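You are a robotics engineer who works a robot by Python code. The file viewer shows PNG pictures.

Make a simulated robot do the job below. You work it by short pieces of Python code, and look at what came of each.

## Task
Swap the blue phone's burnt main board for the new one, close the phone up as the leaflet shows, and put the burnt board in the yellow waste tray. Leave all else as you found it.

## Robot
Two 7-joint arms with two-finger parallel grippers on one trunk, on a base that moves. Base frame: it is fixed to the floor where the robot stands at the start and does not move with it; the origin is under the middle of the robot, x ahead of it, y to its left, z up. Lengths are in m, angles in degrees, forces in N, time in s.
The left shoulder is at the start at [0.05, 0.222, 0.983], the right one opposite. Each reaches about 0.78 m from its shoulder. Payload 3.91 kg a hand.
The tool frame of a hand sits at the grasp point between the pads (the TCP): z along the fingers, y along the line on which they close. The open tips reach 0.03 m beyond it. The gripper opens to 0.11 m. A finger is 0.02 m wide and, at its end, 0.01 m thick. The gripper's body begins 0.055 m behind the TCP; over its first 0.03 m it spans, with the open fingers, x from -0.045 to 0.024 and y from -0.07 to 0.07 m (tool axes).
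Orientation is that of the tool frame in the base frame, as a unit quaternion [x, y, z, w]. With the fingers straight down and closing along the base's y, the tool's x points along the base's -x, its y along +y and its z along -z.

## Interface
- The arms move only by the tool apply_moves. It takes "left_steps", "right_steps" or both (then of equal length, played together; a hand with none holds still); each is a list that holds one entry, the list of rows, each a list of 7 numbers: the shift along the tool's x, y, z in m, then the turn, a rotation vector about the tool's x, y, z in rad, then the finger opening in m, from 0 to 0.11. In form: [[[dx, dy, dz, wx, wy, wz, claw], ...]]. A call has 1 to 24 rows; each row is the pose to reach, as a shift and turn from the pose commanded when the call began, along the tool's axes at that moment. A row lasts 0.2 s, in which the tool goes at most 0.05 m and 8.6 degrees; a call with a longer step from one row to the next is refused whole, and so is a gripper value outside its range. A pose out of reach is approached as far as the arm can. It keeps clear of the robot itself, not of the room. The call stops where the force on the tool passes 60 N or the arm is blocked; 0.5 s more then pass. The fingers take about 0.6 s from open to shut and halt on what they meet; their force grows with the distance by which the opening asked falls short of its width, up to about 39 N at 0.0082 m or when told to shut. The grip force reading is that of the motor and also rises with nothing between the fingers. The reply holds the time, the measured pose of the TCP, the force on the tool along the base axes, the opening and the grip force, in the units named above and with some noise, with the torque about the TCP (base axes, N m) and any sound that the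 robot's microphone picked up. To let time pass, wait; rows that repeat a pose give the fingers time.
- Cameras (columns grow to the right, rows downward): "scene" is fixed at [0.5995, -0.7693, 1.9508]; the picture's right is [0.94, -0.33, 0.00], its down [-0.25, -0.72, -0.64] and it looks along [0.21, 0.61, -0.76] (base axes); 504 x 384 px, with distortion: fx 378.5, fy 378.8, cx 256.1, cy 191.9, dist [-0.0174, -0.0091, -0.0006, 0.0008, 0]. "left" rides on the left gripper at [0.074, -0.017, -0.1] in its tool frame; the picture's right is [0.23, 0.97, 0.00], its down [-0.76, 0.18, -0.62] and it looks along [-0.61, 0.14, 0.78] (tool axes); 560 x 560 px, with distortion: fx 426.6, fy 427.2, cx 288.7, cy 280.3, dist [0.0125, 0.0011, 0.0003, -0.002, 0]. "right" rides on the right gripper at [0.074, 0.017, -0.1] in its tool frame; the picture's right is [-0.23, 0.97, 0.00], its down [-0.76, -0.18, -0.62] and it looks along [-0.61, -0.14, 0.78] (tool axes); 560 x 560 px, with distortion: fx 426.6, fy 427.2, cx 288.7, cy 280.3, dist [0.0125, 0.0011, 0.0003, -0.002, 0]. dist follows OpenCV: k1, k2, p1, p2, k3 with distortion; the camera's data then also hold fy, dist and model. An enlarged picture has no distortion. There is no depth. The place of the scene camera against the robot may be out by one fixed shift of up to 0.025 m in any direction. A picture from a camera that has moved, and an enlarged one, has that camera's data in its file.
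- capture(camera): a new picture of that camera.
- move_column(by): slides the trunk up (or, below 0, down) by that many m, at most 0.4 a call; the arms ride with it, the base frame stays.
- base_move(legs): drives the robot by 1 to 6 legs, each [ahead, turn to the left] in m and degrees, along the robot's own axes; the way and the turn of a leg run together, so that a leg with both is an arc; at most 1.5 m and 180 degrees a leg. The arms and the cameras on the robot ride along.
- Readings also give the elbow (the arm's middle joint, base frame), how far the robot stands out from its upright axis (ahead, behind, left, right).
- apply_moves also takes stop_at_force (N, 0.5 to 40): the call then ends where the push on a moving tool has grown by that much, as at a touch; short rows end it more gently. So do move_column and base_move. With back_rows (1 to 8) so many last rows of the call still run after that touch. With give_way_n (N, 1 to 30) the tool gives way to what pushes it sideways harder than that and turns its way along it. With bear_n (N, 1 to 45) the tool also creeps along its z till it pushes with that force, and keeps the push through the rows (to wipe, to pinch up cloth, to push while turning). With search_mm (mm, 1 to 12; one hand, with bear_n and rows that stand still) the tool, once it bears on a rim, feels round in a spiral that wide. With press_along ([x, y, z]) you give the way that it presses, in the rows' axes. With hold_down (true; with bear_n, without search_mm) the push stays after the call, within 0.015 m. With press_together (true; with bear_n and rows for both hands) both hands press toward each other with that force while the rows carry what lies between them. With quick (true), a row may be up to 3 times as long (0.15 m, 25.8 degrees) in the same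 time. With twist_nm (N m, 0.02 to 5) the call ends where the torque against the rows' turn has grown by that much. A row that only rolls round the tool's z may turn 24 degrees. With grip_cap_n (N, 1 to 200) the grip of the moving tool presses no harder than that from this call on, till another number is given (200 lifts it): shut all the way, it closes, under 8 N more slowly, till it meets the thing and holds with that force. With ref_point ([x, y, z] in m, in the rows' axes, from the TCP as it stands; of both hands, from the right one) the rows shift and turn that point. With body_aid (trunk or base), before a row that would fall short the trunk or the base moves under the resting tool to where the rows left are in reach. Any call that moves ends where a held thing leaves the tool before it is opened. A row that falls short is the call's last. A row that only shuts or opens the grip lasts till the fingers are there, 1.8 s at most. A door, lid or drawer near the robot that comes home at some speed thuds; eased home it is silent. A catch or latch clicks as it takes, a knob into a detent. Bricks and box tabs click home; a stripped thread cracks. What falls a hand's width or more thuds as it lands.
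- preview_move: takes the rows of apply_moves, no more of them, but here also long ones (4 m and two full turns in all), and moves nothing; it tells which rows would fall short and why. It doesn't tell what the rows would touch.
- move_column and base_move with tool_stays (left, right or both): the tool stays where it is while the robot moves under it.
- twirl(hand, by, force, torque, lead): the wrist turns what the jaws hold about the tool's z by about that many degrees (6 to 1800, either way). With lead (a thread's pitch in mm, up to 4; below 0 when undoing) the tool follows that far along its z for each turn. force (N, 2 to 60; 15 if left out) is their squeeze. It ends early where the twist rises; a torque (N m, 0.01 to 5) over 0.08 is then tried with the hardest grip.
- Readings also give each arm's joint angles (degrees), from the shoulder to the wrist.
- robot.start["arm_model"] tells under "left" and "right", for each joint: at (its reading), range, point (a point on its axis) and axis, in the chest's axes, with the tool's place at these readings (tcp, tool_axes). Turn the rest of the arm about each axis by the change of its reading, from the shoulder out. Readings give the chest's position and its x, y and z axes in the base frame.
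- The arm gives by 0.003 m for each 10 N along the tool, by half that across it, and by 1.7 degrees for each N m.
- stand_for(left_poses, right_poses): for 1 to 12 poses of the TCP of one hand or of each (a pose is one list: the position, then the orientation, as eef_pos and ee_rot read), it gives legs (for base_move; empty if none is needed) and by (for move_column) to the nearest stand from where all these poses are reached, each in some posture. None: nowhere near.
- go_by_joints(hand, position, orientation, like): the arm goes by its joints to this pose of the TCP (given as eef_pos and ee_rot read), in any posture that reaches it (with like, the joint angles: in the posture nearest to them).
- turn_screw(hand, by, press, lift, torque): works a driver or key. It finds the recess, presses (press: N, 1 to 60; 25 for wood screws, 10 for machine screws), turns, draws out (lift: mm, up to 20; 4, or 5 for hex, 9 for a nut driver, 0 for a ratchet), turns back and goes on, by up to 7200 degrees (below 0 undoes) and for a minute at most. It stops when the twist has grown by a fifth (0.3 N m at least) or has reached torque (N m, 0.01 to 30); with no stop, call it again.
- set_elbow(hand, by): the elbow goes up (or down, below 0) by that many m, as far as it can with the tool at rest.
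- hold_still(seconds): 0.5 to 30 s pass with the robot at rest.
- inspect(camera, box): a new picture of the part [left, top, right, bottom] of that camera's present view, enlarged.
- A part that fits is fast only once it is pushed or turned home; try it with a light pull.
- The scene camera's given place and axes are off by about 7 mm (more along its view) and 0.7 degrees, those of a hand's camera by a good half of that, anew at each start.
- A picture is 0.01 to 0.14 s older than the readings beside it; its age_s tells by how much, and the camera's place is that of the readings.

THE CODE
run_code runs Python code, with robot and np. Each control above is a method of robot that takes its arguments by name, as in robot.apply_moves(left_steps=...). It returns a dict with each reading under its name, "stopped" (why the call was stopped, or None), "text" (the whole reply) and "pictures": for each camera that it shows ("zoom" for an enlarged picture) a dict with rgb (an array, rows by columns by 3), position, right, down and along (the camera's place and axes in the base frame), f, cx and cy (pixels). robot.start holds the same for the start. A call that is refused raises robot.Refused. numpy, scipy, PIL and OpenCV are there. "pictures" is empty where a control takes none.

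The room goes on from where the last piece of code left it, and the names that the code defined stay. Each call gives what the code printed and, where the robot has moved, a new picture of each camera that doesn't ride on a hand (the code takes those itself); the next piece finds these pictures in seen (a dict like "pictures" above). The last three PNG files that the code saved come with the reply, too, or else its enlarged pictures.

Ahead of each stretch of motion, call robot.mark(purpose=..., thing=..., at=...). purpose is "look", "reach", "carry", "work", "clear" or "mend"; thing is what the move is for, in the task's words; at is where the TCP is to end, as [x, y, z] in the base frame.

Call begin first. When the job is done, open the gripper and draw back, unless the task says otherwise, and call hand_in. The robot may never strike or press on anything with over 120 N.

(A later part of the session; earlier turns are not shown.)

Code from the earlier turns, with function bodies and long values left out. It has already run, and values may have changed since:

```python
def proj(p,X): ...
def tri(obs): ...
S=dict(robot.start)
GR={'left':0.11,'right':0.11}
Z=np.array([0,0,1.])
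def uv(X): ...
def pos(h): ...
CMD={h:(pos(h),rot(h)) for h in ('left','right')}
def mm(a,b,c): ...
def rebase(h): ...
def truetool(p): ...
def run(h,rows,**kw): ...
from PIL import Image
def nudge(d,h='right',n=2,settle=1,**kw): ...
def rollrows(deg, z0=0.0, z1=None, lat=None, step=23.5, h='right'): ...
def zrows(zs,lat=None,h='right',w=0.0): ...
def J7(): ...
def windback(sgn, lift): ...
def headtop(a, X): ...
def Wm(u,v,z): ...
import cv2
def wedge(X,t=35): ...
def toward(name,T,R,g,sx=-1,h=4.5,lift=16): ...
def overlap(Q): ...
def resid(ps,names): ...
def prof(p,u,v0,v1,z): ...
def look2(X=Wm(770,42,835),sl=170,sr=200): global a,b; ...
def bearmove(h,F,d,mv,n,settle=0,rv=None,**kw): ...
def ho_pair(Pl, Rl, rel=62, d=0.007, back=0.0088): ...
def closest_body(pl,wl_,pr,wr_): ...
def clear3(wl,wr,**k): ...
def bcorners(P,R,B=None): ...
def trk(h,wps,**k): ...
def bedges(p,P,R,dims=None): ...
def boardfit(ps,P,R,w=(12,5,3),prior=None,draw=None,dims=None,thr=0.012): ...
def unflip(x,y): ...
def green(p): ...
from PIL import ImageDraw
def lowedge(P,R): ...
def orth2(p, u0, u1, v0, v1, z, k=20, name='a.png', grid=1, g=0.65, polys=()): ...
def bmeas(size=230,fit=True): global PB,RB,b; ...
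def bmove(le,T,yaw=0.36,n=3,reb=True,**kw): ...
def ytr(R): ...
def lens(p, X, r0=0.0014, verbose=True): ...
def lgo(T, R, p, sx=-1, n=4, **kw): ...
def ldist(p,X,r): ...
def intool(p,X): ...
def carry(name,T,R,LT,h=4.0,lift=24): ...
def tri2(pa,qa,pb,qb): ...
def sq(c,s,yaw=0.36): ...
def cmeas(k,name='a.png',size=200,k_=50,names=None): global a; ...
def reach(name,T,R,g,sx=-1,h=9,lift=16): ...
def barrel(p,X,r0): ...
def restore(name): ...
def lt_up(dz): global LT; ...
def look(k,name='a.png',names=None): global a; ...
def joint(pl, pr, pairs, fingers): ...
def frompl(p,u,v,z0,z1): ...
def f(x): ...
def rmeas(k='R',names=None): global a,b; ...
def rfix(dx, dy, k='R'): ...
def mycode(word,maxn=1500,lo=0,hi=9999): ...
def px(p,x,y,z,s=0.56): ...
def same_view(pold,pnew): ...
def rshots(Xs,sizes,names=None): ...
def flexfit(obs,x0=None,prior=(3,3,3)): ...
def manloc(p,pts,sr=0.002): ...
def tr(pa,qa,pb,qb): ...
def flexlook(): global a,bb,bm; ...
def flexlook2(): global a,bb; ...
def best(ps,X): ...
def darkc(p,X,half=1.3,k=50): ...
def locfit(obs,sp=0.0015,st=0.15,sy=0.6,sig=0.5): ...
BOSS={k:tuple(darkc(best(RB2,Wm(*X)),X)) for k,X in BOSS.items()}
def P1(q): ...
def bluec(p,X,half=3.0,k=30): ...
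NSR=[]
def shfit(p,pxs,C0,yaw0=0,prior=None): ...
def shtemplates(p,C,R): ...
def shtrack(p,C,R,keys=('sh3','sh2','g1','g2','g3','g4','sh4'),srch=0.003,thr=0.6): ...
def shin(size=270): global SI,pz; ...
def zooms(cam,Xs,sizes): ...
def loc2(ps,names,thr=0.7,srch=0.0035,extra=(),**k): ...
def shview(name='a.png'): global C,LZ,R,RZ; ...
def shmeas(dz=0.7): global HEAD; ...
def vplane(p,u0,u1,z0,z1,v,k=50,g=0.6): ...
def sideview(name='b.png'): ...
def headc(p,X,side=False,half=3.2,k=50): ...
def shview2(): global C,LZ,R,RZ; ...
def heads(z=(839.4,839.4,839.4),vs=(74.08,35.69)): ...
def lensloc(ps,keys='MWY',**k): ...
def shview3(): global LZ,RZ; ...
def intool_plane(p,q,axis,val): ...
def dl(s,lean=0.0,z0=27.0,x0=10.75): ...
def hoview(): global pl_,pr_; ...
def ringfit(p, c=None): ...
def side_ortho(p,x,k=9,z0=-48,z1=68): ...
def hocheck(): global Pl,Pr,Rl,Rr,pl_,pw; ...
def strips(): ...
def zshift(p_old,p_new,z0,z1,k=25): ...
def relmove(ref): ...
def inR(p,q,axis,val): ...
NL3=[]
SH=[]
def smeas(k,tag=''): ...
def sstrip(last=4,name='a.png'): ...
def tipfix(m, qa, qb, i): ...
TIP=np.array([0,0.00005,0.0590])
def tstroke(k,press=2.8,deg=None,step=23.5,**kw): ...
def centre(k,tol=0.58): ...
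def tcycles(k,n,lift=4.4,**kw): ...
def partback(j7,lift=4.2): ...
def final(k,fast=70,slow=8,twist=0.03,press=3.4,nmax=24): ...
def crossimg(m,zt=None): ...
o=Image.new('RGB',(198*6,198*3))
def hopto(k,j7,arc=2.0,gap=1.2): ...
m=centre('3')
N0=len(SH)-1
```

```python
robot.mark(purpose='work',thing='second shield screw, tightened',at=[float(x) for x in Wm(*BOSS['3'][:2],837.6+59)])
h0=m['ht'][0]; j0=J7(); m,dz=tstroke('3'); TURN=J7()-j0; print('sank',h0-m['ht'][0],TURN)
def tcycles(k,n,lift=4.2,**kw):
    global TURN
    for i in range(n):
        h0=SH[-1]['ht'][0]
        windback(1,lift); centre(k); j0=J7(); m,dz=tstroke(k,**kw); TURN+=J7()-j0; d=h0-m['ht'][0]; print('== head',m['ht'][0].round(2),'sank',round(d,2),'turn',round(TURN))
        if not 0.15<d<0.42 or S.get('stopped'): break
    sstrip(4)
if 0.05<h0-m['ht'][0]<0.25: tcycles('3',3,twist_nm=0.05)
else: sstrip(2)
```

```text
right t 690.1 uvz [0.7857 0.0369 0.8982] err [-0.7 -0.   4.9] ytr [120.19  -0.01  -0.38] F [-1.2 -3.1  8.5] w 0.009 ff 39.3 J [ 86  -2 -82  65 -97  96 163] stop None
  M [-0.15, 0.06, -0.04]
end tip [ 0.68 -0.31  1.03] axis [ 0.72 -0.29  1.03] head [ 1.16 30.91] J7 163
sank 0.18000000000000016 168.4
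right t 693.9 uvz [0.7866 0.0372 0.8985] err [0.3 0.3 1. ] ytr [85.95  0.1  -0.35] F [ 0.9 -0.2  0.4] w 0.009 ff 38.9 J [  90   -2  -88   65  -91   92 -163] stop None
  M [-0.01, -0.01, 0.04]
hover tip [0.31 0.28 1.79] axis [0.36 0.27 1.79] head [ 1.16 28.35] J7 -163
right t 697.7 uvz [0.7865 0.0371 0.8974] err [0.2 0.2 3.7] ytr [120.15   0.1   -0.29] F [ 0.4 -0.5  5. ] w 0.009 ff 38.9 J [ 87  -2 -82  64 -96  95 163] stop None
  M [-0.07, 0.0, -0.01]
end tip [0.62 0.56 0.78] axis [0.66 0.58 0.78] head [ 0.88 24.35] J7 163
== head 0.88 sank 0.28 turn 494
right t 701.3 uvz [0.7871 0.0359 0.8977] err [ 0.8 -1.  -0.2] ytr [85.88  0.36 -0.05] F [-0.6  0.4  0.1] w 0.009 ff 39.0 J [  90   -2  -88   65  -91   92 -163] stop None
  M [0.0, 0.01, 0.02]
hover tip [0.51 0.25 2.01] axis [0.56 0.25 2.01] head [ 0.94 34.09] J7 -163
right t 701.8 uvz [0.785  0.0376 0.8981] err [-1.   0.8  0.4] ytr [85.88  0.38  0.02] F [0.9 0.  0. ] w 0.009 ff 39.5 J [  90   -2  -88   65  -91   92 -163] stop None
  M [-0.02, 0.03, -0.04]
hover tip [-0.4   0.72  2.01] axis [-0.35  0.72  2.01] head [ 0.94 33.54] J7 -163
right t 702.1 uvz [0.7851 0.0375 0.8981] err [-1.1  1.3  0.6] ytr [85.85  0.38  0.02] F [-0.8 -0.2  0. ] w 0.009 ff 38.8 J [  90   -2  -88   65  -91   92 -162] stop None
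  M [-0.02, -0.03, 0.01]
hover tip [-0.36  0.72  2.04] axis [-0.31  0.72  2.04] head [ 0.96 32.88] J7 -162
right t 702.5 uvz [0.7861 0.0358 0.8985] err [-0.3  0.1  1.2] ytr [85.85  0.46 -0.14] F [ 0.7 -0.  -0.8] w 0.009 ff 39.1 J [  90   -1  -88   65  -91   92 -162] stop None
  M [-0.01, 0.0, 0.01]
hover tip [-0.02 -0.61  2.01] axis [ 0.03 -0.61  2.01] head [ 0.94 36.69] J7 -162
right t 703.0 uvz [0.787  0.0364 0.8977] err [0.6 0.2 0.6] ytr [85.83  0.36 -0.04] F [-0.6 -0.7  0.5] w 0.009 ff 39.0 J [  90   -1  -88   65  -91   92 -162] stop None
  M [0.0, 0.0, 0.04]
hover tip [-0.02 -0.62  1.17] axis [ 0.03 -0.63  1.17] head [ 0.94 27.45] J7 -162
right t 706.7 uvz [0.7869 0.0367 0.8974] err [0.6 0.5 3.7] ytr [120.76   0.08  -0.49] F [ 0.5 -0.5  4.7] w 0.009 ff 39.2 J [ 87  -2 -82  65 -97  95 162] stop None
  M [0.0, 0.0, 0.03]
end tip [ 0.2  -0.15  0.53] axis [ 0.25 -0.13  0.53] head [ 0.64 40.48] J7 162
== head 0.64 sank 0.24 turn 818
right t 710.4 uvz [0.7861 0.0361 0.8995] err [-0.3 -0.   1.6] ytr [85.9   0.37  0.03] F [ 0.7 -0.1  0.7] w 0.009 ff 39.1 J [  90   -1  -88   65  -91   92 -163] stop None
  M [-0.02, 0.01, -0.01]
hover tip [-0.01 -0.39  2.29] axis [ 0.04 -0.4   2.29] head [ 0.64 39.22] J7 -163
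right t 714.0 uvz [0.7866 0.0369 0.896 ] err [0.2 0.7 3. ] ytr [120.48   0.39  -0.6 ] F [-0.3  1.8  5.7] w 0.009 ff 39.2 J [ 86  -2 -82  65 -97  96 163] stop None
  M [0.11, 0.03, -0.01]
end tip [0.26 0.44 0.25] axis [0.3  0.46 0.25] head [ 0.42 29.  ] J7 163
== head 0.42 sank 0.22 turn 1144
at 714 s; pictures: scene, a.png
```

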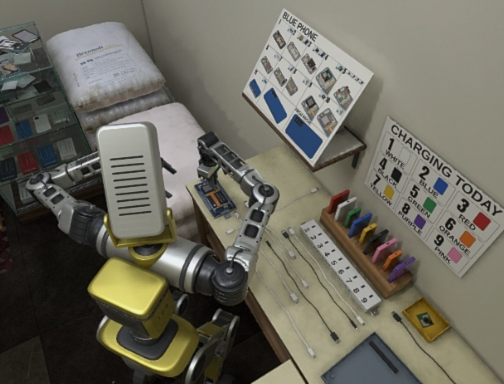

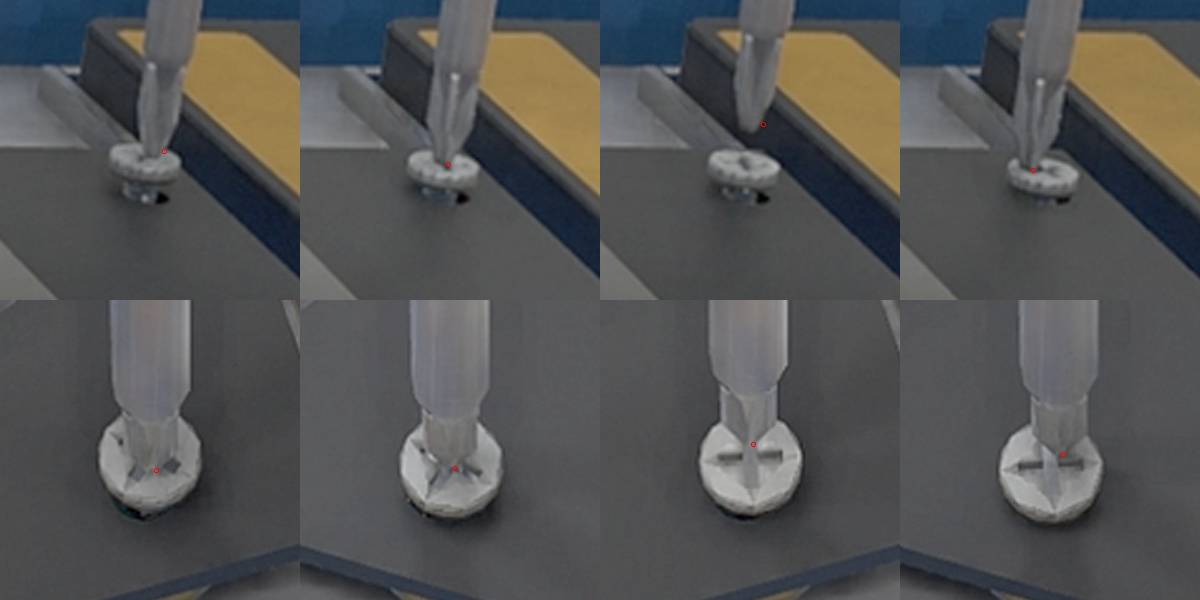

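```python
t_=tipfix(SH[-2],(751,132),(749,456),2)
if np.linalg.norm(t_-TIP)<0.0008: TIP=0.5*(TIP+t_)
def centre(k,tol=0.68):
    m=smeas(k,'hover')
    for it in range(4):
        e=0.5*(m['ax'][:2]+m['off'][:2]); gap=m['off'][2]-(m['ht'][0]-0.1)
        if np.linalg.norm(e)<tol and gap<2.4: return m
        nudge(mm(-0.55*e[0],-0.55*e[1],-max(gap-1.0,0)*0.8),n=1,settle=0); m=smeas(k,'hover')
    if np.linalg.norm(m['ax'][:2])>0.85: raise RuntimeError('not centred')
    return m
windback(1,4.2); centre('3'); m=final('3',fast=258,press=3.0); sstrip(3)
o=Image.new('RGB',(198*3,198))
for i,m_ in enumerate([SH[N0],SH[-2],SH[-1]]): o.paste(crossimg(m_),(198*i,0))
o.save('b.png')
```

```text
tri [-0.01 -0.18  1.78] TIP [-0.21  0.06 59.51]
right t 717.8 uvz [0.786 0.035 0.899] err [-0.3 -1.1  1.8] ytr [86.08  0.15 -0.3 ] F [-0.1  0.3 -0.3] w 0.009 ff 39.1 J [  90   -2  -88   65  -91   92 -162] stop None
  M [0.0, -0.03, -0.01]
hover tip [ 0.07 -1.    1.23] axis [ 0.12 -1.11  1.23] head [ 0.42 40.77] J7 -162
right t 718.3 uvz [0.7865 0.0364 0.8975] err [ 0.2 -0.4  0.3] ytr [86.02  0.16 -0.13] F [-0.6 -0.1 -0.4] w 0.009 ff 39.0 J [  90   -2  -88   65  -91   92 -163] stop None
  M [-0.02, 0.04, 0.0]
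hover tip [ 0.8  -0.22  1.17] axis [ 0.84 -0.33  1.17] head [ 0.44 39.32] J7 -163
right t 718.8 uvz [0.787  0.0363 0.8982] err [ 1.1 -0.6  1. ] ytr [86.    0.24 -0.15] F [ 0.2 -0.  -0.8] w 0.0093 ff 39.3 J [  90   -2  -88   65  -91   92 -163] stop None
  M [0.0, 0.02, 0.02]
hover tip [-0.28  0.31  1.16] axis [-0.23  0.2   1.16] head [ 0.44 39.05] J7 -163
right t 723.6 uvz [0.7859 0.0375 0.8978] err [-0.   0.6  4.7] ytr [116.     0.32  -0.27] F [ 0.3 -0.6  4.9] w 0.0093 ff 39.1 J [ 86  -2 -81  65 -98  96 167] stop None
  M [-0.03, -0.01, 0.03]
turned 329.6 of 330 None
end tip [-0.28  0.6  -0.29] axis [-0.18  0.53 -0.29] head [ 0.16 27.26] J7 167
at 724 s; pictures: scene, a.png, b.png
```

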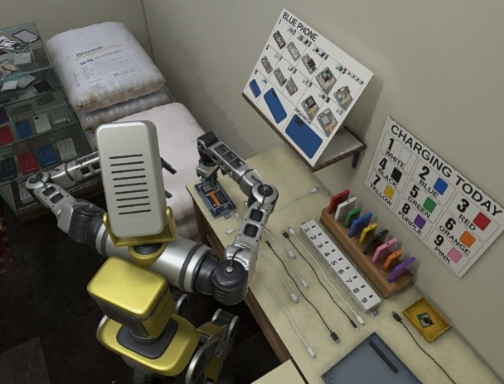

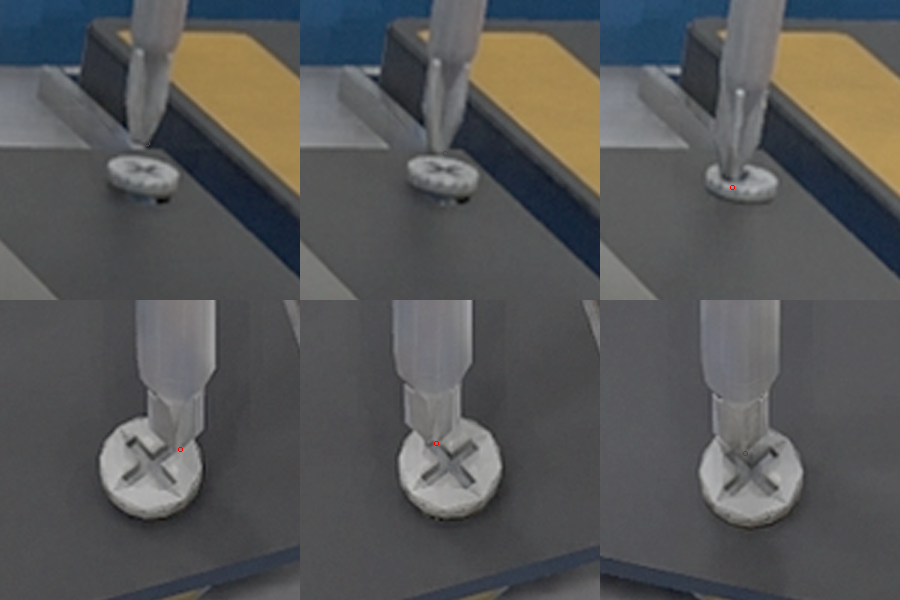

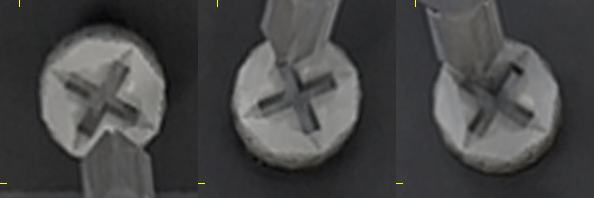

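```python
partback(75,4.2); centre('3'); m=final('3',fast=0,press=3.2); sstrip(3)
o=Image.new('RGB',(198*3,198))
for i,m_ in enumerate([SH[N0],SH[-2],SH[-1]]): o.paste(crossimg(m_),(198*i,0))
o.save('b.png')
```

```text
right t 725.3 uvz [0.7856 0.0371 0.8988] err [-0.3  0.3  1.5] ytr [-152.29   -0.01   -0.13] F [-1.2  0.4 -1.4] w 0.0093 ff 38.4 J [ 87  -2 -83  64 -96  95  75] stop None
  M [-0.01, -0.01, 0.05]
hover tip [-0.48  0.54  1.26] axis [-0.41  0.63  1.26] head [ 0.58 36.35] J7 75
right t 725.6 uvz [0.7856 0.0372 0.8989] err [-0.5  0.7  1.6] ytr [-152.18   -0.01   -0.13] F [ 0.6 -0.  -0.5] w 0.0093 ff 38.7 J [ 87  -2 -83  64 -96  95  75] stop None
  M [-0.01, 0.01, 0.01]
hover tip [-0.4   0.57  1.29] axis [-0.34  0.66  1.29] head [ 0.58 38.25] J7 75
right t 726.0 uvz [0.7869 0.0364 0.8985] err [0.6 0.2 1.2] ytr [-152.19   -0.03   -0.09] F [-0.5 -0.4 -0.3] w 0.0093 ff 39.3 J [ 87  -2 -83  64 -96  95  75] stop None
  M [0.0, -0.03, 0.01]
hover tip [0.57 0.09 1.3 ] axis [0.63 0.19 1.3 ] head [ 0.58 37.28] J7 75
right t 731.0 uvz [0.7862 0.0363 0.8966] err [-0.2  0.1  3.3] ytr [120.11   0.37  -0.46] F [-0.2 -0.3  6.2] w 0.0093 ff 39.0 J [ 85  -2 -81  65 -98  96 163] stop None
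  M [-0.02, 0.01, -0.02]
turned 87.9 of 88 None
end tip [ 0.64  0.04 -0.31] axis [ 0.74 -0.02 -0.31] head [ 0.18 26.94] J7 163
at 731 s; pictures: scene, a.png, b.png
```

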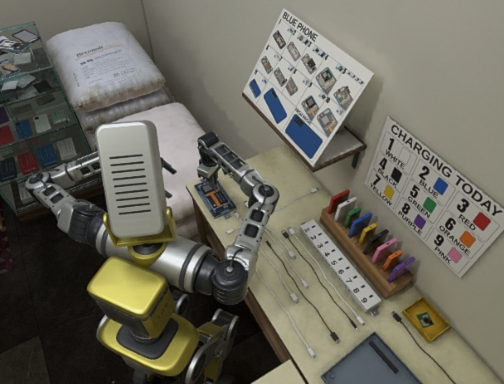

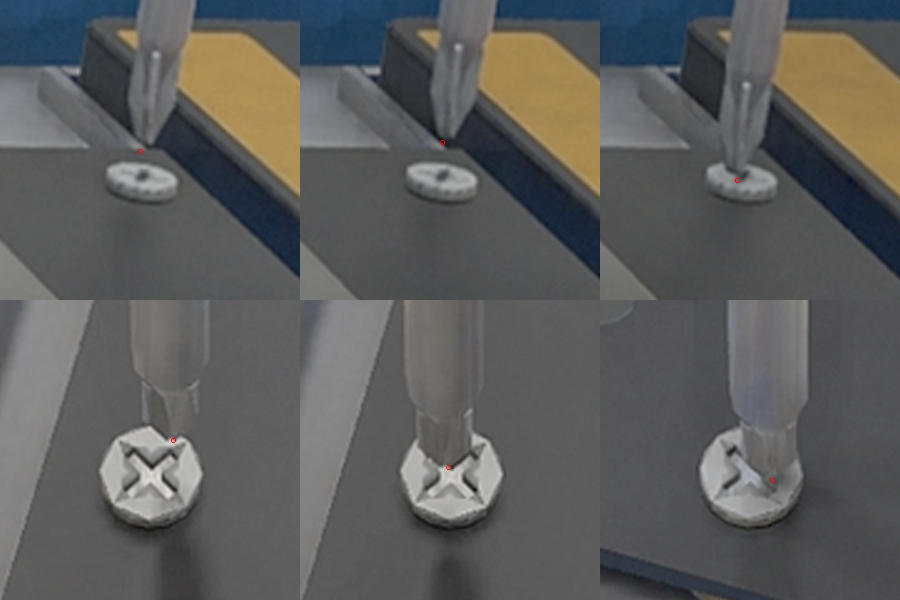

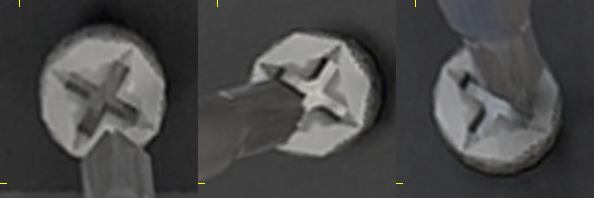

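```python
_ht=headtop
def headtop(a,X):
    h=_ht(a,X); return h
partback(110,4.4); m=smeas('3','hover'); m['ht']=(0.18,0)
for it in range(2):
    e=0.5*(m['ax'][:2]+m['off'][:2])
    if np.linalg.norm(e)<0.5: break
    nudge(mm(-0.55*e[0],-0.55*e[1],0),n=1,settle=0); m=smeas('3','hover'); m['ht']=(0.18,0)
sstrip(2)
o=Image.new('RGB',(198*3,198))
for i,m_ in enumerate([SH[N0],SH[-2],SH[-1]]): o.paste(crossimg(m_,None if i==0 else 0.05),(198*i,0))
o.save('b.png')
```

```text
right t 732.4 uvz [0.7861 0.0365 0.8989] err [-0.2  0.3  1.2] ytr [-187.02   -0.06   -0.36] F [-0.1  0.  -0.5] w 0.0093 ff 39.0 J [ 87  -2 -83  65 -96  95 110] stop None
  M [-0.02, -0.01, -0.02]
hover tip [-0.22 -0.68  1.28] axis [-0.11 -0.63  1.28] head [ 0.6  40.69] J7 110
right t 732.7 uvz [0.7861 0.0364 0.8987] err [-0.3 -0.1  1. ] ytr [-187.11   -0.06   -0.36] F [0.1 0.1 0.2] w 0.0093 ff 39.3 J [ 87  -2 -83  65 -96  95 110] stop None
  M [0.0, 0.0, 0.03]
hover tip [-0.21 -0.76  1.11] axis [-0.1  -0.72  1.11] head [ 0.58 36.22] J7 110
right t 733.1 uvz [0.7876 0.037  0.8993] err [ 1.1 -0.   1.6] ytr [-187.29   -0.13   -0.29] F [-0.5 -0.  -0.3] w 0.0093 ff 38.7 J [ 87  -2 -83  65 -96  95 110] stop None
  M [0.04, -0.03, 0.02]
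hover tip [ 0.43 -0.07  0.87] axis [ 0.54 -0.03  0.87] head [ 0.58 38.32] J7 110
at 733 s; pictures: scene, a.png, b.png
```

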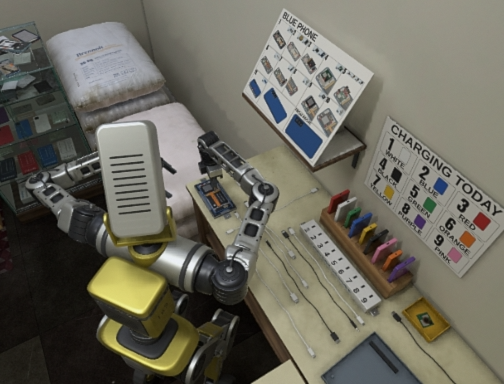

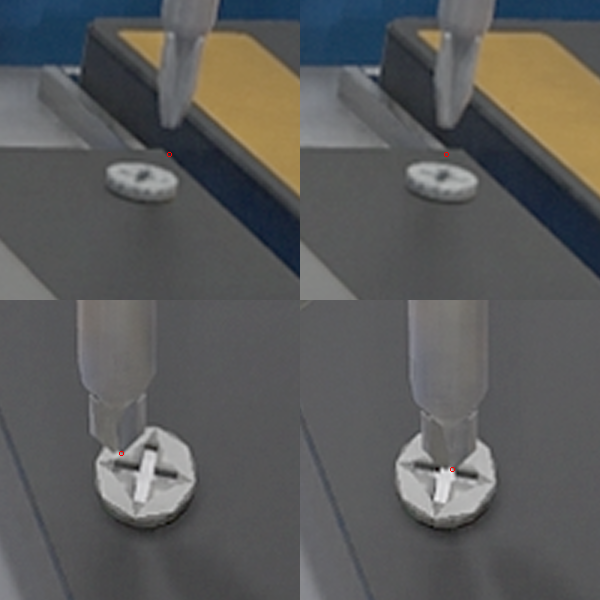

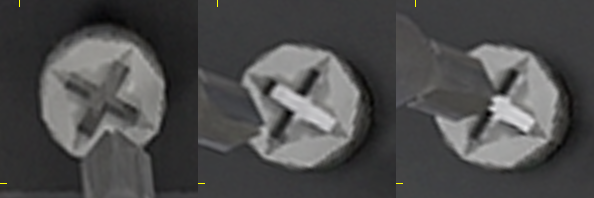

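```python
t_=tipfix(SH[-1],(444,128),(447,467),1); t2=tipfix(SH[-2],(172,128),(113,454),0); print(SH[-1]['log'])
```

```text
tri [ 0.81 -0.18  1.8 ] TIP [ 0.29  0.11 58.33]
tri [ 0.22 -1.02  2.04] TIP [ 0.35  0.26 58.32]
['RY', 'Ryc', 'Ryd', 'RL', 'RL2', 'Rf', 'Rf2', 'RD', 'RD2', 'Rq1', 'Rm1', 'Rm2', 'Rt1', 'Rt2'] d [ 0.12 -0.38 -1.77] [-0.19  0.1   0.42] px res [2.1 0.3 0.6 1.1 0.4 0.9 0.4 0.9 0.6 0.8 0.8 0.6 1.5 1.1]
['SR', 'SM', 'SW', 'SY', 'Sg1', 'Sg2', 'Sg3', 'Sg4', 'Sya', 'Syb', 'Syd'] d [ 1.21 -1.27 -1.19] [-0.26  0.    0.18] px res [0.3 0.1 0.1 0.2 0.1 0.1 0.4 0.1 0.3 0.3 0.2]
at 733 s; pictures: none, as the robot has not moved
```

```python
TIP=np.array([0.0001,0.0001,0.0588])
nudge(mm(-0.45,0.1,-0.5),n=1,settle=0); m=smeas('3','hover'); m['ht']=(0.18,0); sstrip(2)
```

```text
right t 733.5 uvz [0.7857 0.0366 0.8968] err [-0.3 -0.5 -0.4] ytr [-187.3    -0.07   -0.33] F [-0.6 -0.9 -0.7] w 0.0093 ff 39.3 J [ 87  -2 -83  65 -96  95 110] stop None
  M [-0.02, 0.01, 0.01]
hover tip [-0.15  0.45  1.  ] axis [-0.23  0.56  1.  ] head [ 0.58 36.91] J7 110
at 734 s; pictures: scene, a.png
```

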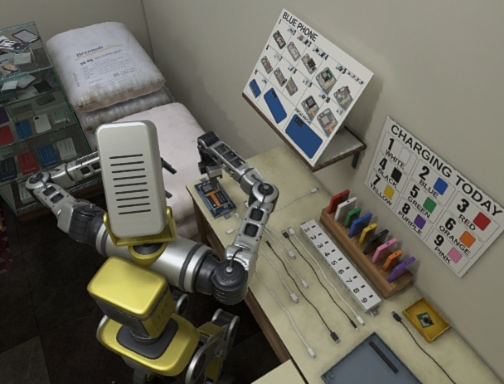

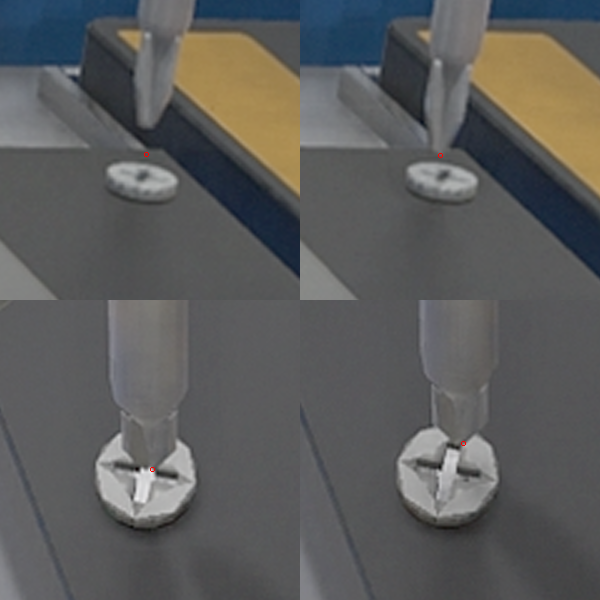

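```python
m=final('3',fast=0,press=4.6); sstrip(2)
o=Image.new('RGB',(198*3,198))
for i,m_ in enumerate([SH[N0],SH[-2],SH[-1]]): o.paste(crossimg(m_,None if i==0 else 0.05),(198*i,0))
o.save('b.png')
```

```text
CMD reset right
right t 735.2 uvz [0.7865 0.0373 0.8959] err [0. 0. 0.] ytr [154.74  -0.22  -0.51] F [-0.2 -0.1  1. ] w 0.0093 ff 38.8 J [ 86  -2 -83  65 -97  95 128] stop stopped in row 5 (right hand): the torque grew by the amount asked; the commanded pose is now the measured one
  > stopped in row 5 (right hand): the torque grew by the amount asked; the commanded pose is now the measured one
  M [0.0, -0.01, 0.04]
turned 18.0 of 56 stopped in row 5 (right hand): the torque grew by the amount asked; the commanded pose is now the measured one
end tip [-0.11  0.37  0.1 ] axis [-0.16  0.5   0.1 ] head [ 0.16 27.88] J7 128
at 735 s; pictures: scene, a.png, b.png
```

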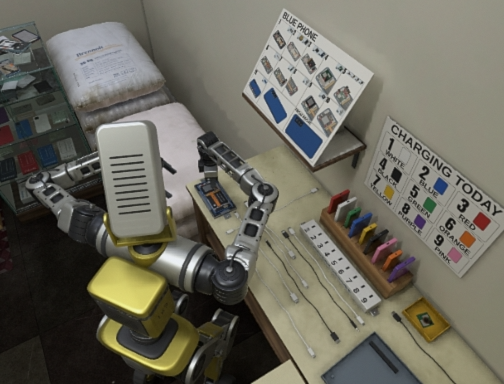

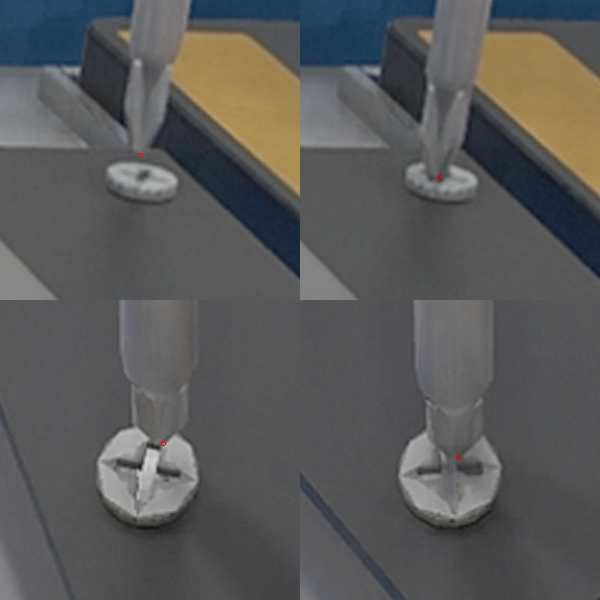

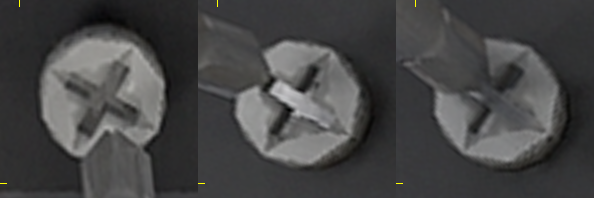

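```python
hopto('1',5)
m=centre('1'); N0=len(SH)-1; sstrip(2); print(m['log'])
```

```text
right t 738.6 uvz [0.7453 0.0745 0.8986] err [-0.4 -0.4  0.3] ytr [-81.67  -0.31   0.19] F [-0.1  0.1 -1. ] w 0.0093 ff 39.1 J [ 89 -12 -86  54 -94  93   5] stop None
  M [-0.04, 0.03, -0.01]
hover tip [0.41 0.18 2.65] axis [0.32 0.07 2.65] head [ 1.2 47.6] J7 5
['Ryd', 'RL', 'RL2', 'Rf', 'Rf2', 'RD', 'Rt1', 'Rt2'] d [ 0.2  -0.63  0.32] [-0.02 -0.06  0.24] px res [0.3 0.1 0.2 0.1 0.2 0.1 0.1 0.1]
['SR', 'SM', 'SY', 'Sg1', 'Sg2', 'Sg3', 'Sg4', 'Sya', 'Syb', 'Syd'] d [ 1.11 -1.13 -1.06] [-0.26  0.02  0.17] px res [0.5 0.  0.1 0.1 0.2 0.1 0.1 0.4 0.3 0.1]
at 739 s; pictures: scene, a.png
```

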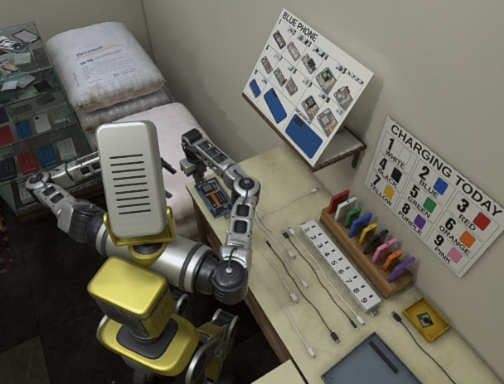

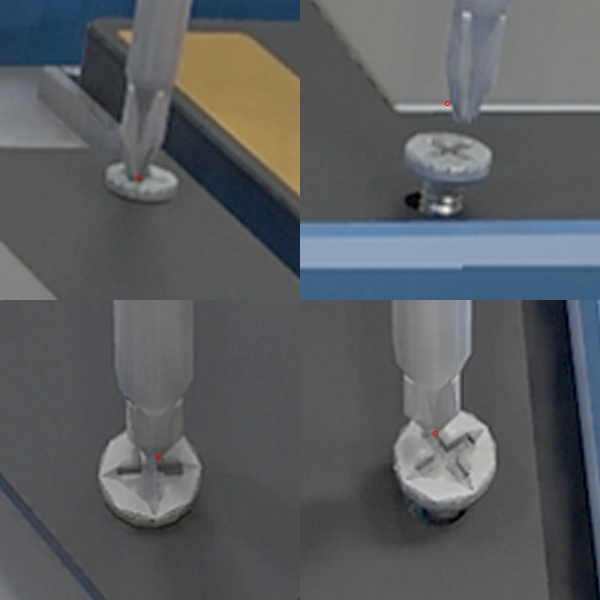

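```python
t_=tipfix(m,(464,123),(431,436),1); t2=tipfix(m,(449,149),(445,456),1)
```

```text
tri [ 0.47 -0.35  1.88] TIP [-0.43  0.09 59.57]
tri [0.14 0.06 1.15] TIP [ 0.01 -0.19 60.3 ]
at 739 s; pictures: none, as the robot has not moved
```

```python
def cone(pc,X,k=25,save=None):
    d=(pc['position']-X); d[2]=0; d/=np.linalg.norm(d); n=np.cross(Z,d)
    ls=np.arange(-6,6,1/k); zs=np.arange(31,18,-1/k); Ls,Zs=np.meshgrid(ls,zs)
    q=proj(pc,X+np.outer(Ls.ravel(),n)/1000+np.outer(Zs.ravel(),Z)/1000).astype(np.float32).reshape(*Ls.shape,2)
    im=cv2.remap(pc['rgb'],q[...,0],q[...,1],cv2.INTER_CUBIC); f=cv2.GaussianBlur(im.astype(np.float32),(0,0),1.2)
    sat=(f[...,0]-f[...,2])/(f[...,0]+8); m=(sat>0.5).astype(np.uint8); m=cv2.morphologyEx(m,cv2.MORPH_CLOSE,np.ones((9,9),np.uint8))
    nl,lab,st,cen=cv2.connectedComponentsWithStats(m); j=1+st[1:,4].argmax(); m=lab==j
    w=m.sum(1); rb=np.where(w>2.5*k)[0].max(); rows=range(rb-int(1.6*k),rb-int(0.9*k))
    lat=np.mean([(ls[m[r_]].min()+ls[m[r_]].max())/2 for r_ in rows])
    if save: Image.fromarray(np.hstack([im,np.repeat(m[...,None]*255,3,2).astype(np.uint8)])).save(save)
    return X+n*lat/1000+Z*zs[rb]/1000
def smeas(k,tag=''):
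    X=Wm(*BOSS[k][:2],837.5)
    import io,contextlib
    with contextlib.redirect_stdout(io.StringIO()) as f:
        rz=loc2(zooms('right',[X,Wm(788,12,837),Wm(790,58,837),Wm(770,35,837)],[94,150,150,400]),NSR)
        lz=loc2(zooms('left',[X,Wm(775,45,837),Wm(775,75,837),X+mm(0,0,22)],[94,170,94,94]),NL3,srch=0.004)
    P,R=truetool(rz[0]); T0=P+R.apply(TIP); ht=headtop(lz[0],X)
    Tc=cone(lz[-1],X,save='c.png')+R.apply([0,0,CONE])
    T=tri([(rz[0],*proj(rz[0],T0)),(lz[0],*proj(lz[0],Tc))]); T=T[0] if isinstance(T,tuple) else T
    off=uv(T-X)*1000
    SH.append(dict(a=lz[0],b=rz[0],X=X,off=off,ax=off,tip=T,ht=ht,log=f.getvalue(),J7=J7()))
    print(tag,'tip',off.round(2),'right only',(uv(T0-X)*1000).round(2),'head',np.round(ht,2),'J7',round(J7())); return SH[-1]
TIP=np.array([-0.00012,0.0001,0.0589]); CONE=0.0220
m=smeas('1'); sstrip(2)
```

```text
tip [ 0.41 -0.33  2.03] right only [ 0.44 -0.04  2.55] head [ 1.2  51.53] J7 5
at 739 s; pictures: c.png, a.png
```

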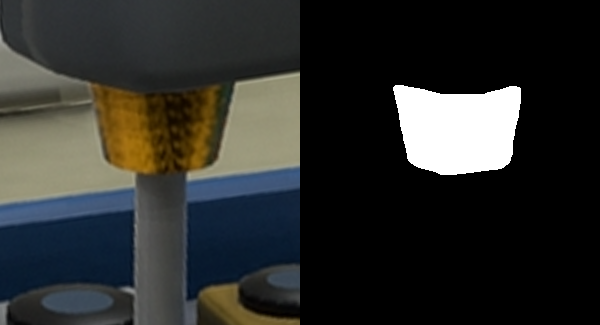

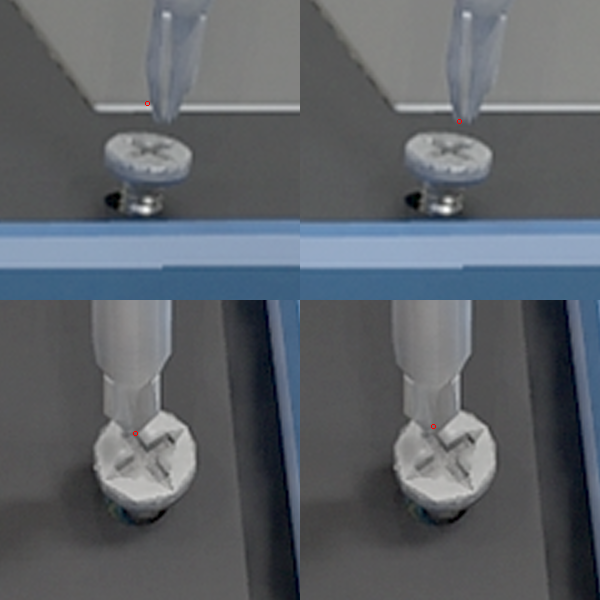

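```python
TIP=np.array([0.00008,0.0001,0.0589]); CONE=0.02212
robot.mark(purpose='work',thing='third shield screw, tightened',at=[float(x) for x in Wm(*BOSS['1'][:2],837.6+59)])
m=SH[-1]; h0=m['ht'][0]; j0=J7(); m,dz=tstroke('1'); TURN=J7()-j0; print('sank',h0-m['ht'][0],TURN)
sstrip(2)
```

```text
right t 740.9 uvz [0.7448 0.0747 0.8979] err [-1.  -0.2  3.5] ytr [120.19   0.18  -0.79] F [1.4 1.3 2.5] w 0.0093 ff 38.7 J [ 86 -13 -82  54 -99  95 163] stop None
  M [0.08, -0.01, 0.01]
end tip [0.35 0.71 0.6 ] right only [0.33 0.14 1.26] head [ 1.04 40.86] J7 163
sank 0.16000000000000014 158.1
at 741 s; pictures: scene, c.png, a.png
```

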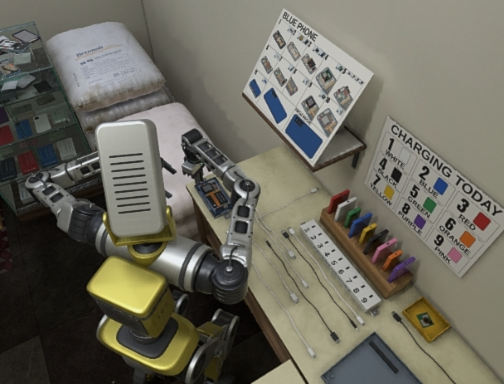

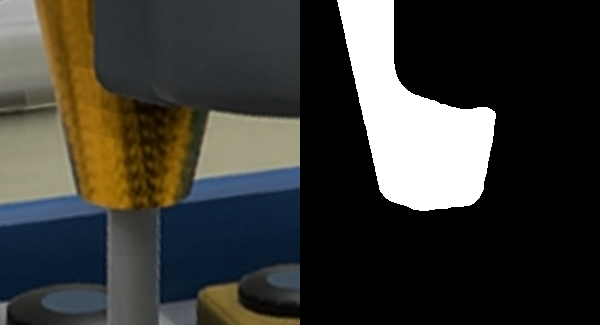

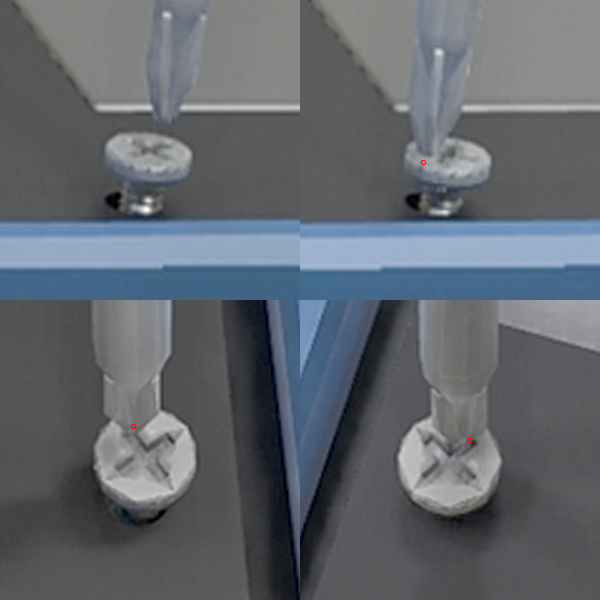

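```python
tcycles('1',3,lift=4.4,press=3.1,twist_nm=0.05)
```

```text
right t 744.5 uvz [0.7454 0.0746 0.8996] err [-0.4 -0.3  0.8] ytr [86.12  0.43 -0.41] F [-0.3  1.3 -0.2] w 0.0093 ff 38.9 J [  90  -12  -88   54  -91   92 -163] stop None
  M [-0.03, 0.0, 0.04]
hover tip [0.45 1.   1.91] right only [0.23 0.51 2.32] head [ 1.1  52.63] J7 -163
right t 744.7 uvz [0.7453 0.0747 0.8995] err [-0.2  0.3  0.7] ytr [85.99  0.44 -0.39] F [0.1 0.3 0.5] w 0.0093 ff 38.9 J [  90  -12  -88   54  -91   92 -163] stop None
  M [-0.03, 0.02, 0.03]
hover tip [0.36 1.05 1.86] right only [0.14 0.55 2.27] head [ 1.1  52.44] J7 -163
right t 745.1 uvz [0.7443 0.0746 0.8989] err [-1.   0.8  0.1] ytr [85.78  0.41 -0.39] F [-0.3 -0.4  0.2] w 0.0093 ff 39.4 J [  90  -12  -88   54  -91   92 -162] stop None
  M [-0.02, -0.01, 0.04]
hover tip [-0.13  0.14  1.8 ] right only [-0.35 -0.33  2.19] head [ 1.08 48.61] J7 -162
right t 748.8 uvz [0.7447 0.0742 0.8962] err [-0.7  0.4  1.6] ytr [120.7    0.32  -0.19] F [-0.4 -0.   2.1] w 0.0093 ff 38.9 J [  85  -12  -81   55 -100   95  162] stop None
  M [0.02, 0.07, -0.02]
end tip [-1.34 -1.03 -1.24] right only [-1.32 -1.65 -0.46] head [ 0.88 30.94] J7 162
== head 0.88 sank 0.16 turn 483
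right t 752.4 uvz [0.744  0.0742 0.8997] err [-1.3  0.3  0.7] ytr [86.26  0.16 -0.08] F [-0.3  0.3 -1.3] w 0.0093 ff 39.1 J [  90  -12  -88   54  -91   91 -163] stop None
  M [-0.01, -0.01, 0.04]
hover tip [-0.79 -0.58  2.3 ] right only [-1.02 -1.1   2.72] head [ 0.82 51.91] J7 -163
right t 753.2 uvz [0.745  0.0741 0.8991] err [-0.8 -0.1  0.5] ytr [86.04  0.13 -0.15] F [0.4 0.  0.2] w 0.0093 ff 39.2 J [  90  -12  -88   54  -91   91 -163] stop None
  M [0.01, 0.02, 0.02]
hover tip [-0.26  0.    1.57] right only [-0.48 -0.51  2.06] head [ 0.84 45.13] J7 -163
right t 757.0 uvz [0.7463 0.0754 0.8968] err [0.5 1.2 2.4] ytr [120.1   -0.08  -0.45] F [0.2 0.7 4.9] w 0.0093 ff 39.0 J [ 86 -13 -82  54 -98  95 163] stop None
  M [-0.02, 0.0, -0.01]
end tip [0.01 0.12 0.08] right only [ 0.01 -0.5   0.85] head [ 0.54 51.5 ] J7 163
== head 0.54 sank 0.34 turn 809
right t 760.7 uvz [0.7453 0.0739 0.8985] err [-0.4 -0.2 -0.3] ytr [86.19  0.45 -0.4 ] F [ 0.5 -1.2  0.2] w 0.0093 ff 38.6 J [  90  -12  -89   55  -91   91 -162] stop None
  M [-0.01, 0.04, -0.02]
hover tip [-0.25 -0.17  2.12] right only [-0.49 -0.69  2.59] head [ 0.58 52.33] J7 -162
right t 764.2 uvz [0.7454 0.0752 0.8973] err [-0.4  1.1  3.5] ytr [120.65  -0.02  -0.52] F [-0.2 -1.4  5.1] w 0.0093 ff 39.0 J [  85  -13  -82   54 -100   95  162] stop None
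  M [-0.09, -0.03, 0.01]
end tip [ 0.14 -0.19 -0.23] right only [ 0.17 -0.8   0.61] head [ 0.28 50.09] J7 162
== head 0.28 sank 0.26 turn 1133
at 764 s; pictures: scene, c.png, a.png
```

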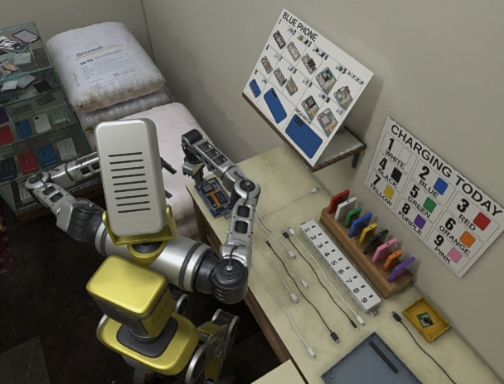

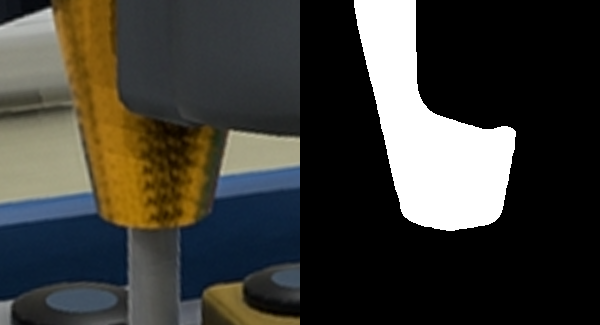

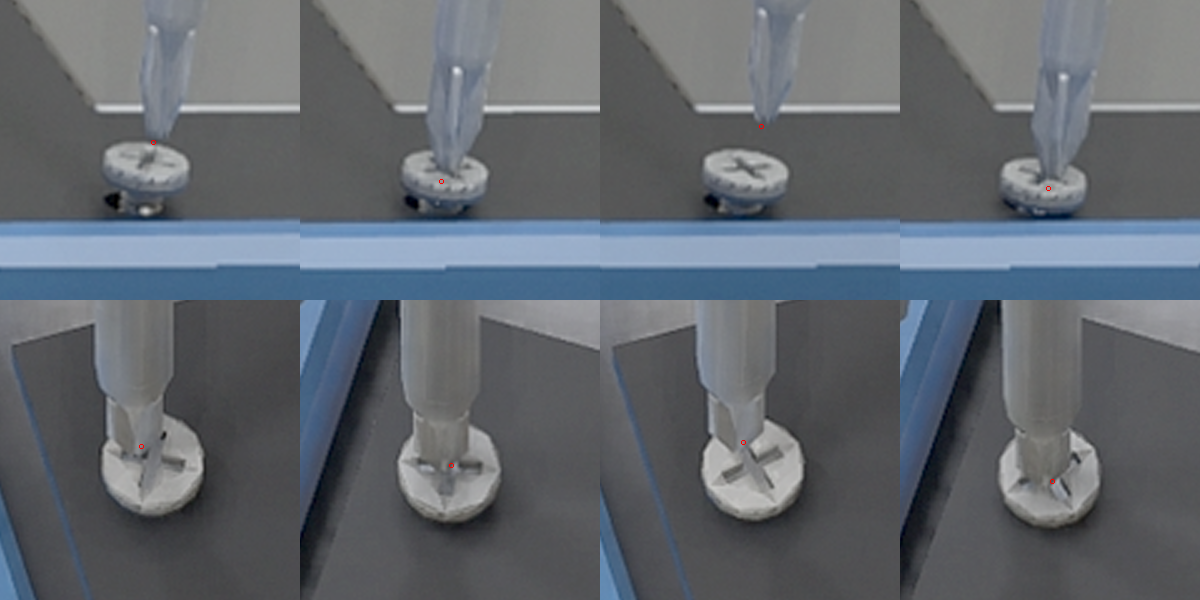

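```python
print(J7(), pos('right'), len(SH), N0)
```

```text
162.2 [0.7199 0.2073 0.8973] 53 41
at 764 s; pictures: none, as the robot has not moved
```

```python
robot.mark(purpose="work", thing="third screw of the shield", at=list(map(float,pos('right'))))
r=windback(1,4.4); print(r['stopped'])
m=centre('1')
print(m['off'],m['ht'])
```

```text
right t 767.8 uvz [0.7454 0.0732 0.8978] err [-0.3 -1.  -0.4] ytr [85.8   0.44 -0.51] F [0.5 1.3 0.3] w 0.0093 ff 38.7 J [  89  -12  -88   55  -93   91 -162] stop None
  M [0.01, -0.01, 0.0]
None
hover tip [ 0.47 -0.42  1.04] right only [ 0.23 -0.94  1.53] head [ 0.28 57.45] J7 -162
[ 0.4657 -0.4161  1.04  ] (np.float64(0.2800000000000006), 57.454017639160156)
at 768 s; pictures: scene, c.png
```

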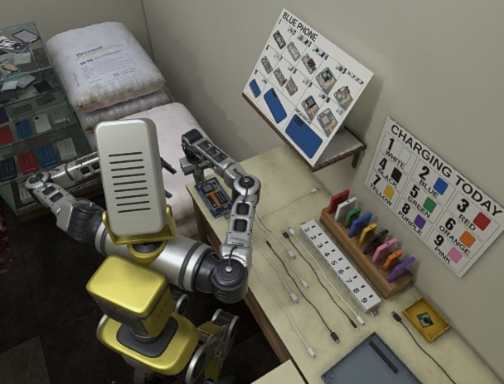

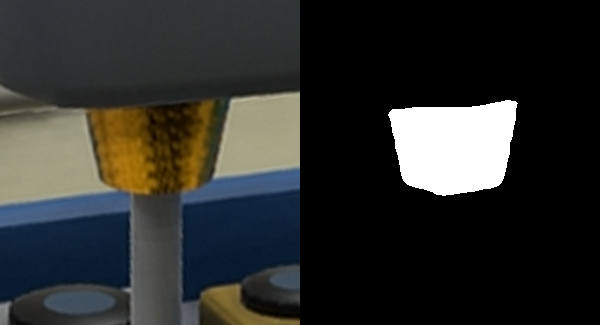

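```python
m=final('1',fast=258,press=4.0)
print(m['off'],m['ht'])
from PIL import Image
ims=[crossimg(SH[N0]),crossimg(SH[-2])]
print([type(i) for i in ims])
```

```text
right t 772.6 uvz [0.7456 0.0734 0.8976] err [-0.1 -0.8  4.6] ytr [115.94   0.24  -0.85] F [0.6 2.1 6.3] w 0.0093 ff 39.0 J [  84  -13  -80   55 -102   96  167] stop None
  M [0.15, -0.05, 0.02]
turned 329.2 of 330 None
end tip [ 0.04  0.39 -0.49] right only [-0.02 -0.4   0.39] head [ 0.02 39.18] J7 167
[ 0.0403  0.3894 -0.4901] (np.float64(0.02000000000000035), 39.180816650390625)
[<class 'PIL.Image.Image'>, <class 'PIL.Image.Image'>]
at 773 s; pictures: scene, c.png
```

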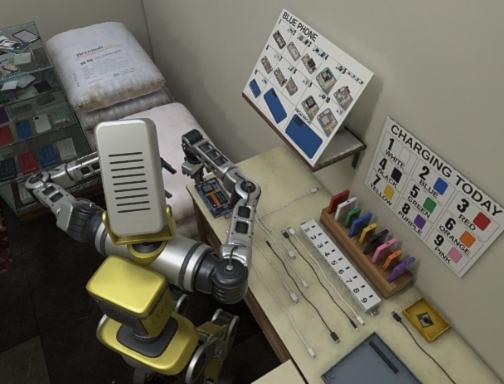

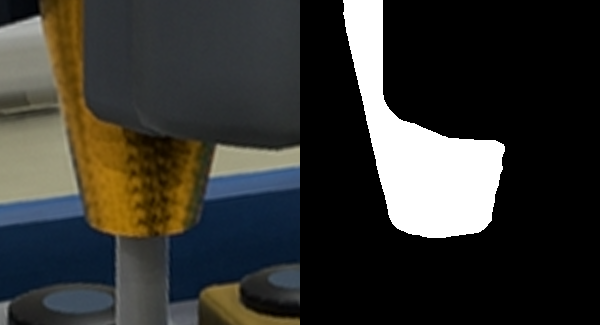

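```python
r=partback(60); m=smeas('1','hover')
ims=[crossimg(SH[N0],zt=1.06),crossimg(SH[-3],zt=0.14),crossimg(SH[-1],zt=-0.12)]
W_=Image.new('RGB',(sum(i.width for i in ims),ims[0].height))
x=0
for i in ims: W_.paste(i,(x,0)); x+=i.width
W_.save('cr.png')
print([round(s['J7']) for s in SH[N0:]])
```

```text
right t 774.4 uvz [0.7451 0.0744 0.8977] err [-0.6  0.2  0.5] ytr [-137.08   -0.41   -0.21] F [-0.1  0.5  0.5] w 0.0093 ff 39.6 J [ 87 -12 -84  55 -96  93  60] stop None
  M [-0.02, -0.03, 0.01]
hover tip [-0.17 -0.36  0.76] right only [-0.03 -0.3   1.13] head [ 0.04 46.3 ] J7 60
[5, 5, 163, -163, -163, -162, 162, -163, -163, 163, -162, 162, -162, 167, 60]
at 774 s; pictures: scene, c.png, cr.png
```

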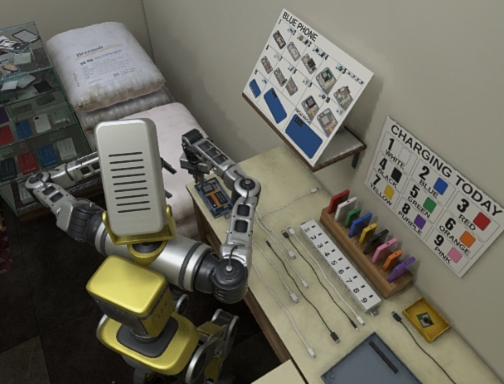

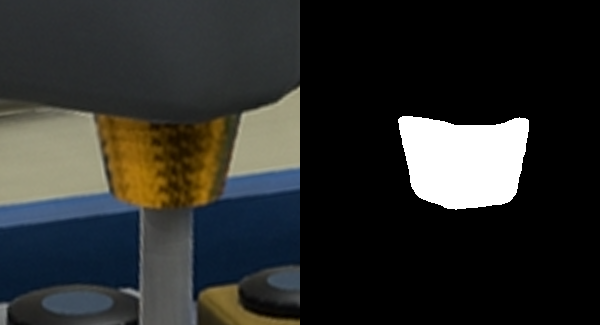

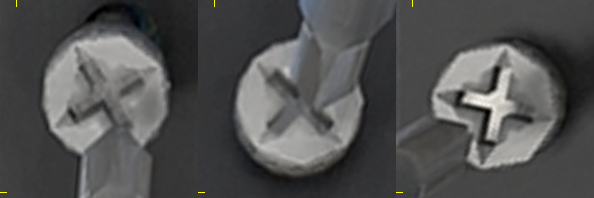

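```python
print(m['off'],m['ht'])
m=final('1',fast=0,press=4.6)
```

```text
[-0.1746 -0.3614  0.7599] (np.float64(0.04000000000000037), 46.30329513549805)
  CMD reset right
right t 776.9 uvz [0.7455 0.0747 0.8971] err [0. 0. 0.] ytr [165.8   -0.31  -0.47] F [-0.4 -0.6  0.2] w 0.0091 ff 38.3 J [ 86 -13 -82  54 -99  95 117] stop stopped in row 10 (right hand): the torque grew by the amount asked; the commanded pose is now the measured one
  > stopped in row 10 (right hand): the torque grew by the amount asked; the commanded pose is now the measured one
  M [0.0, -0.01, 0.01]
turned 56.9 of 104 stopped in row 10 (right hand): the torque grew by the amount asked; the commanded pose is now the measured one
end tip [-0.3  -0.11 -0.38] right only [ 0.05 -0.46  0.53] head [ 0.   42.61] J7 117
at 777 s; pictures: scene, c.png
```

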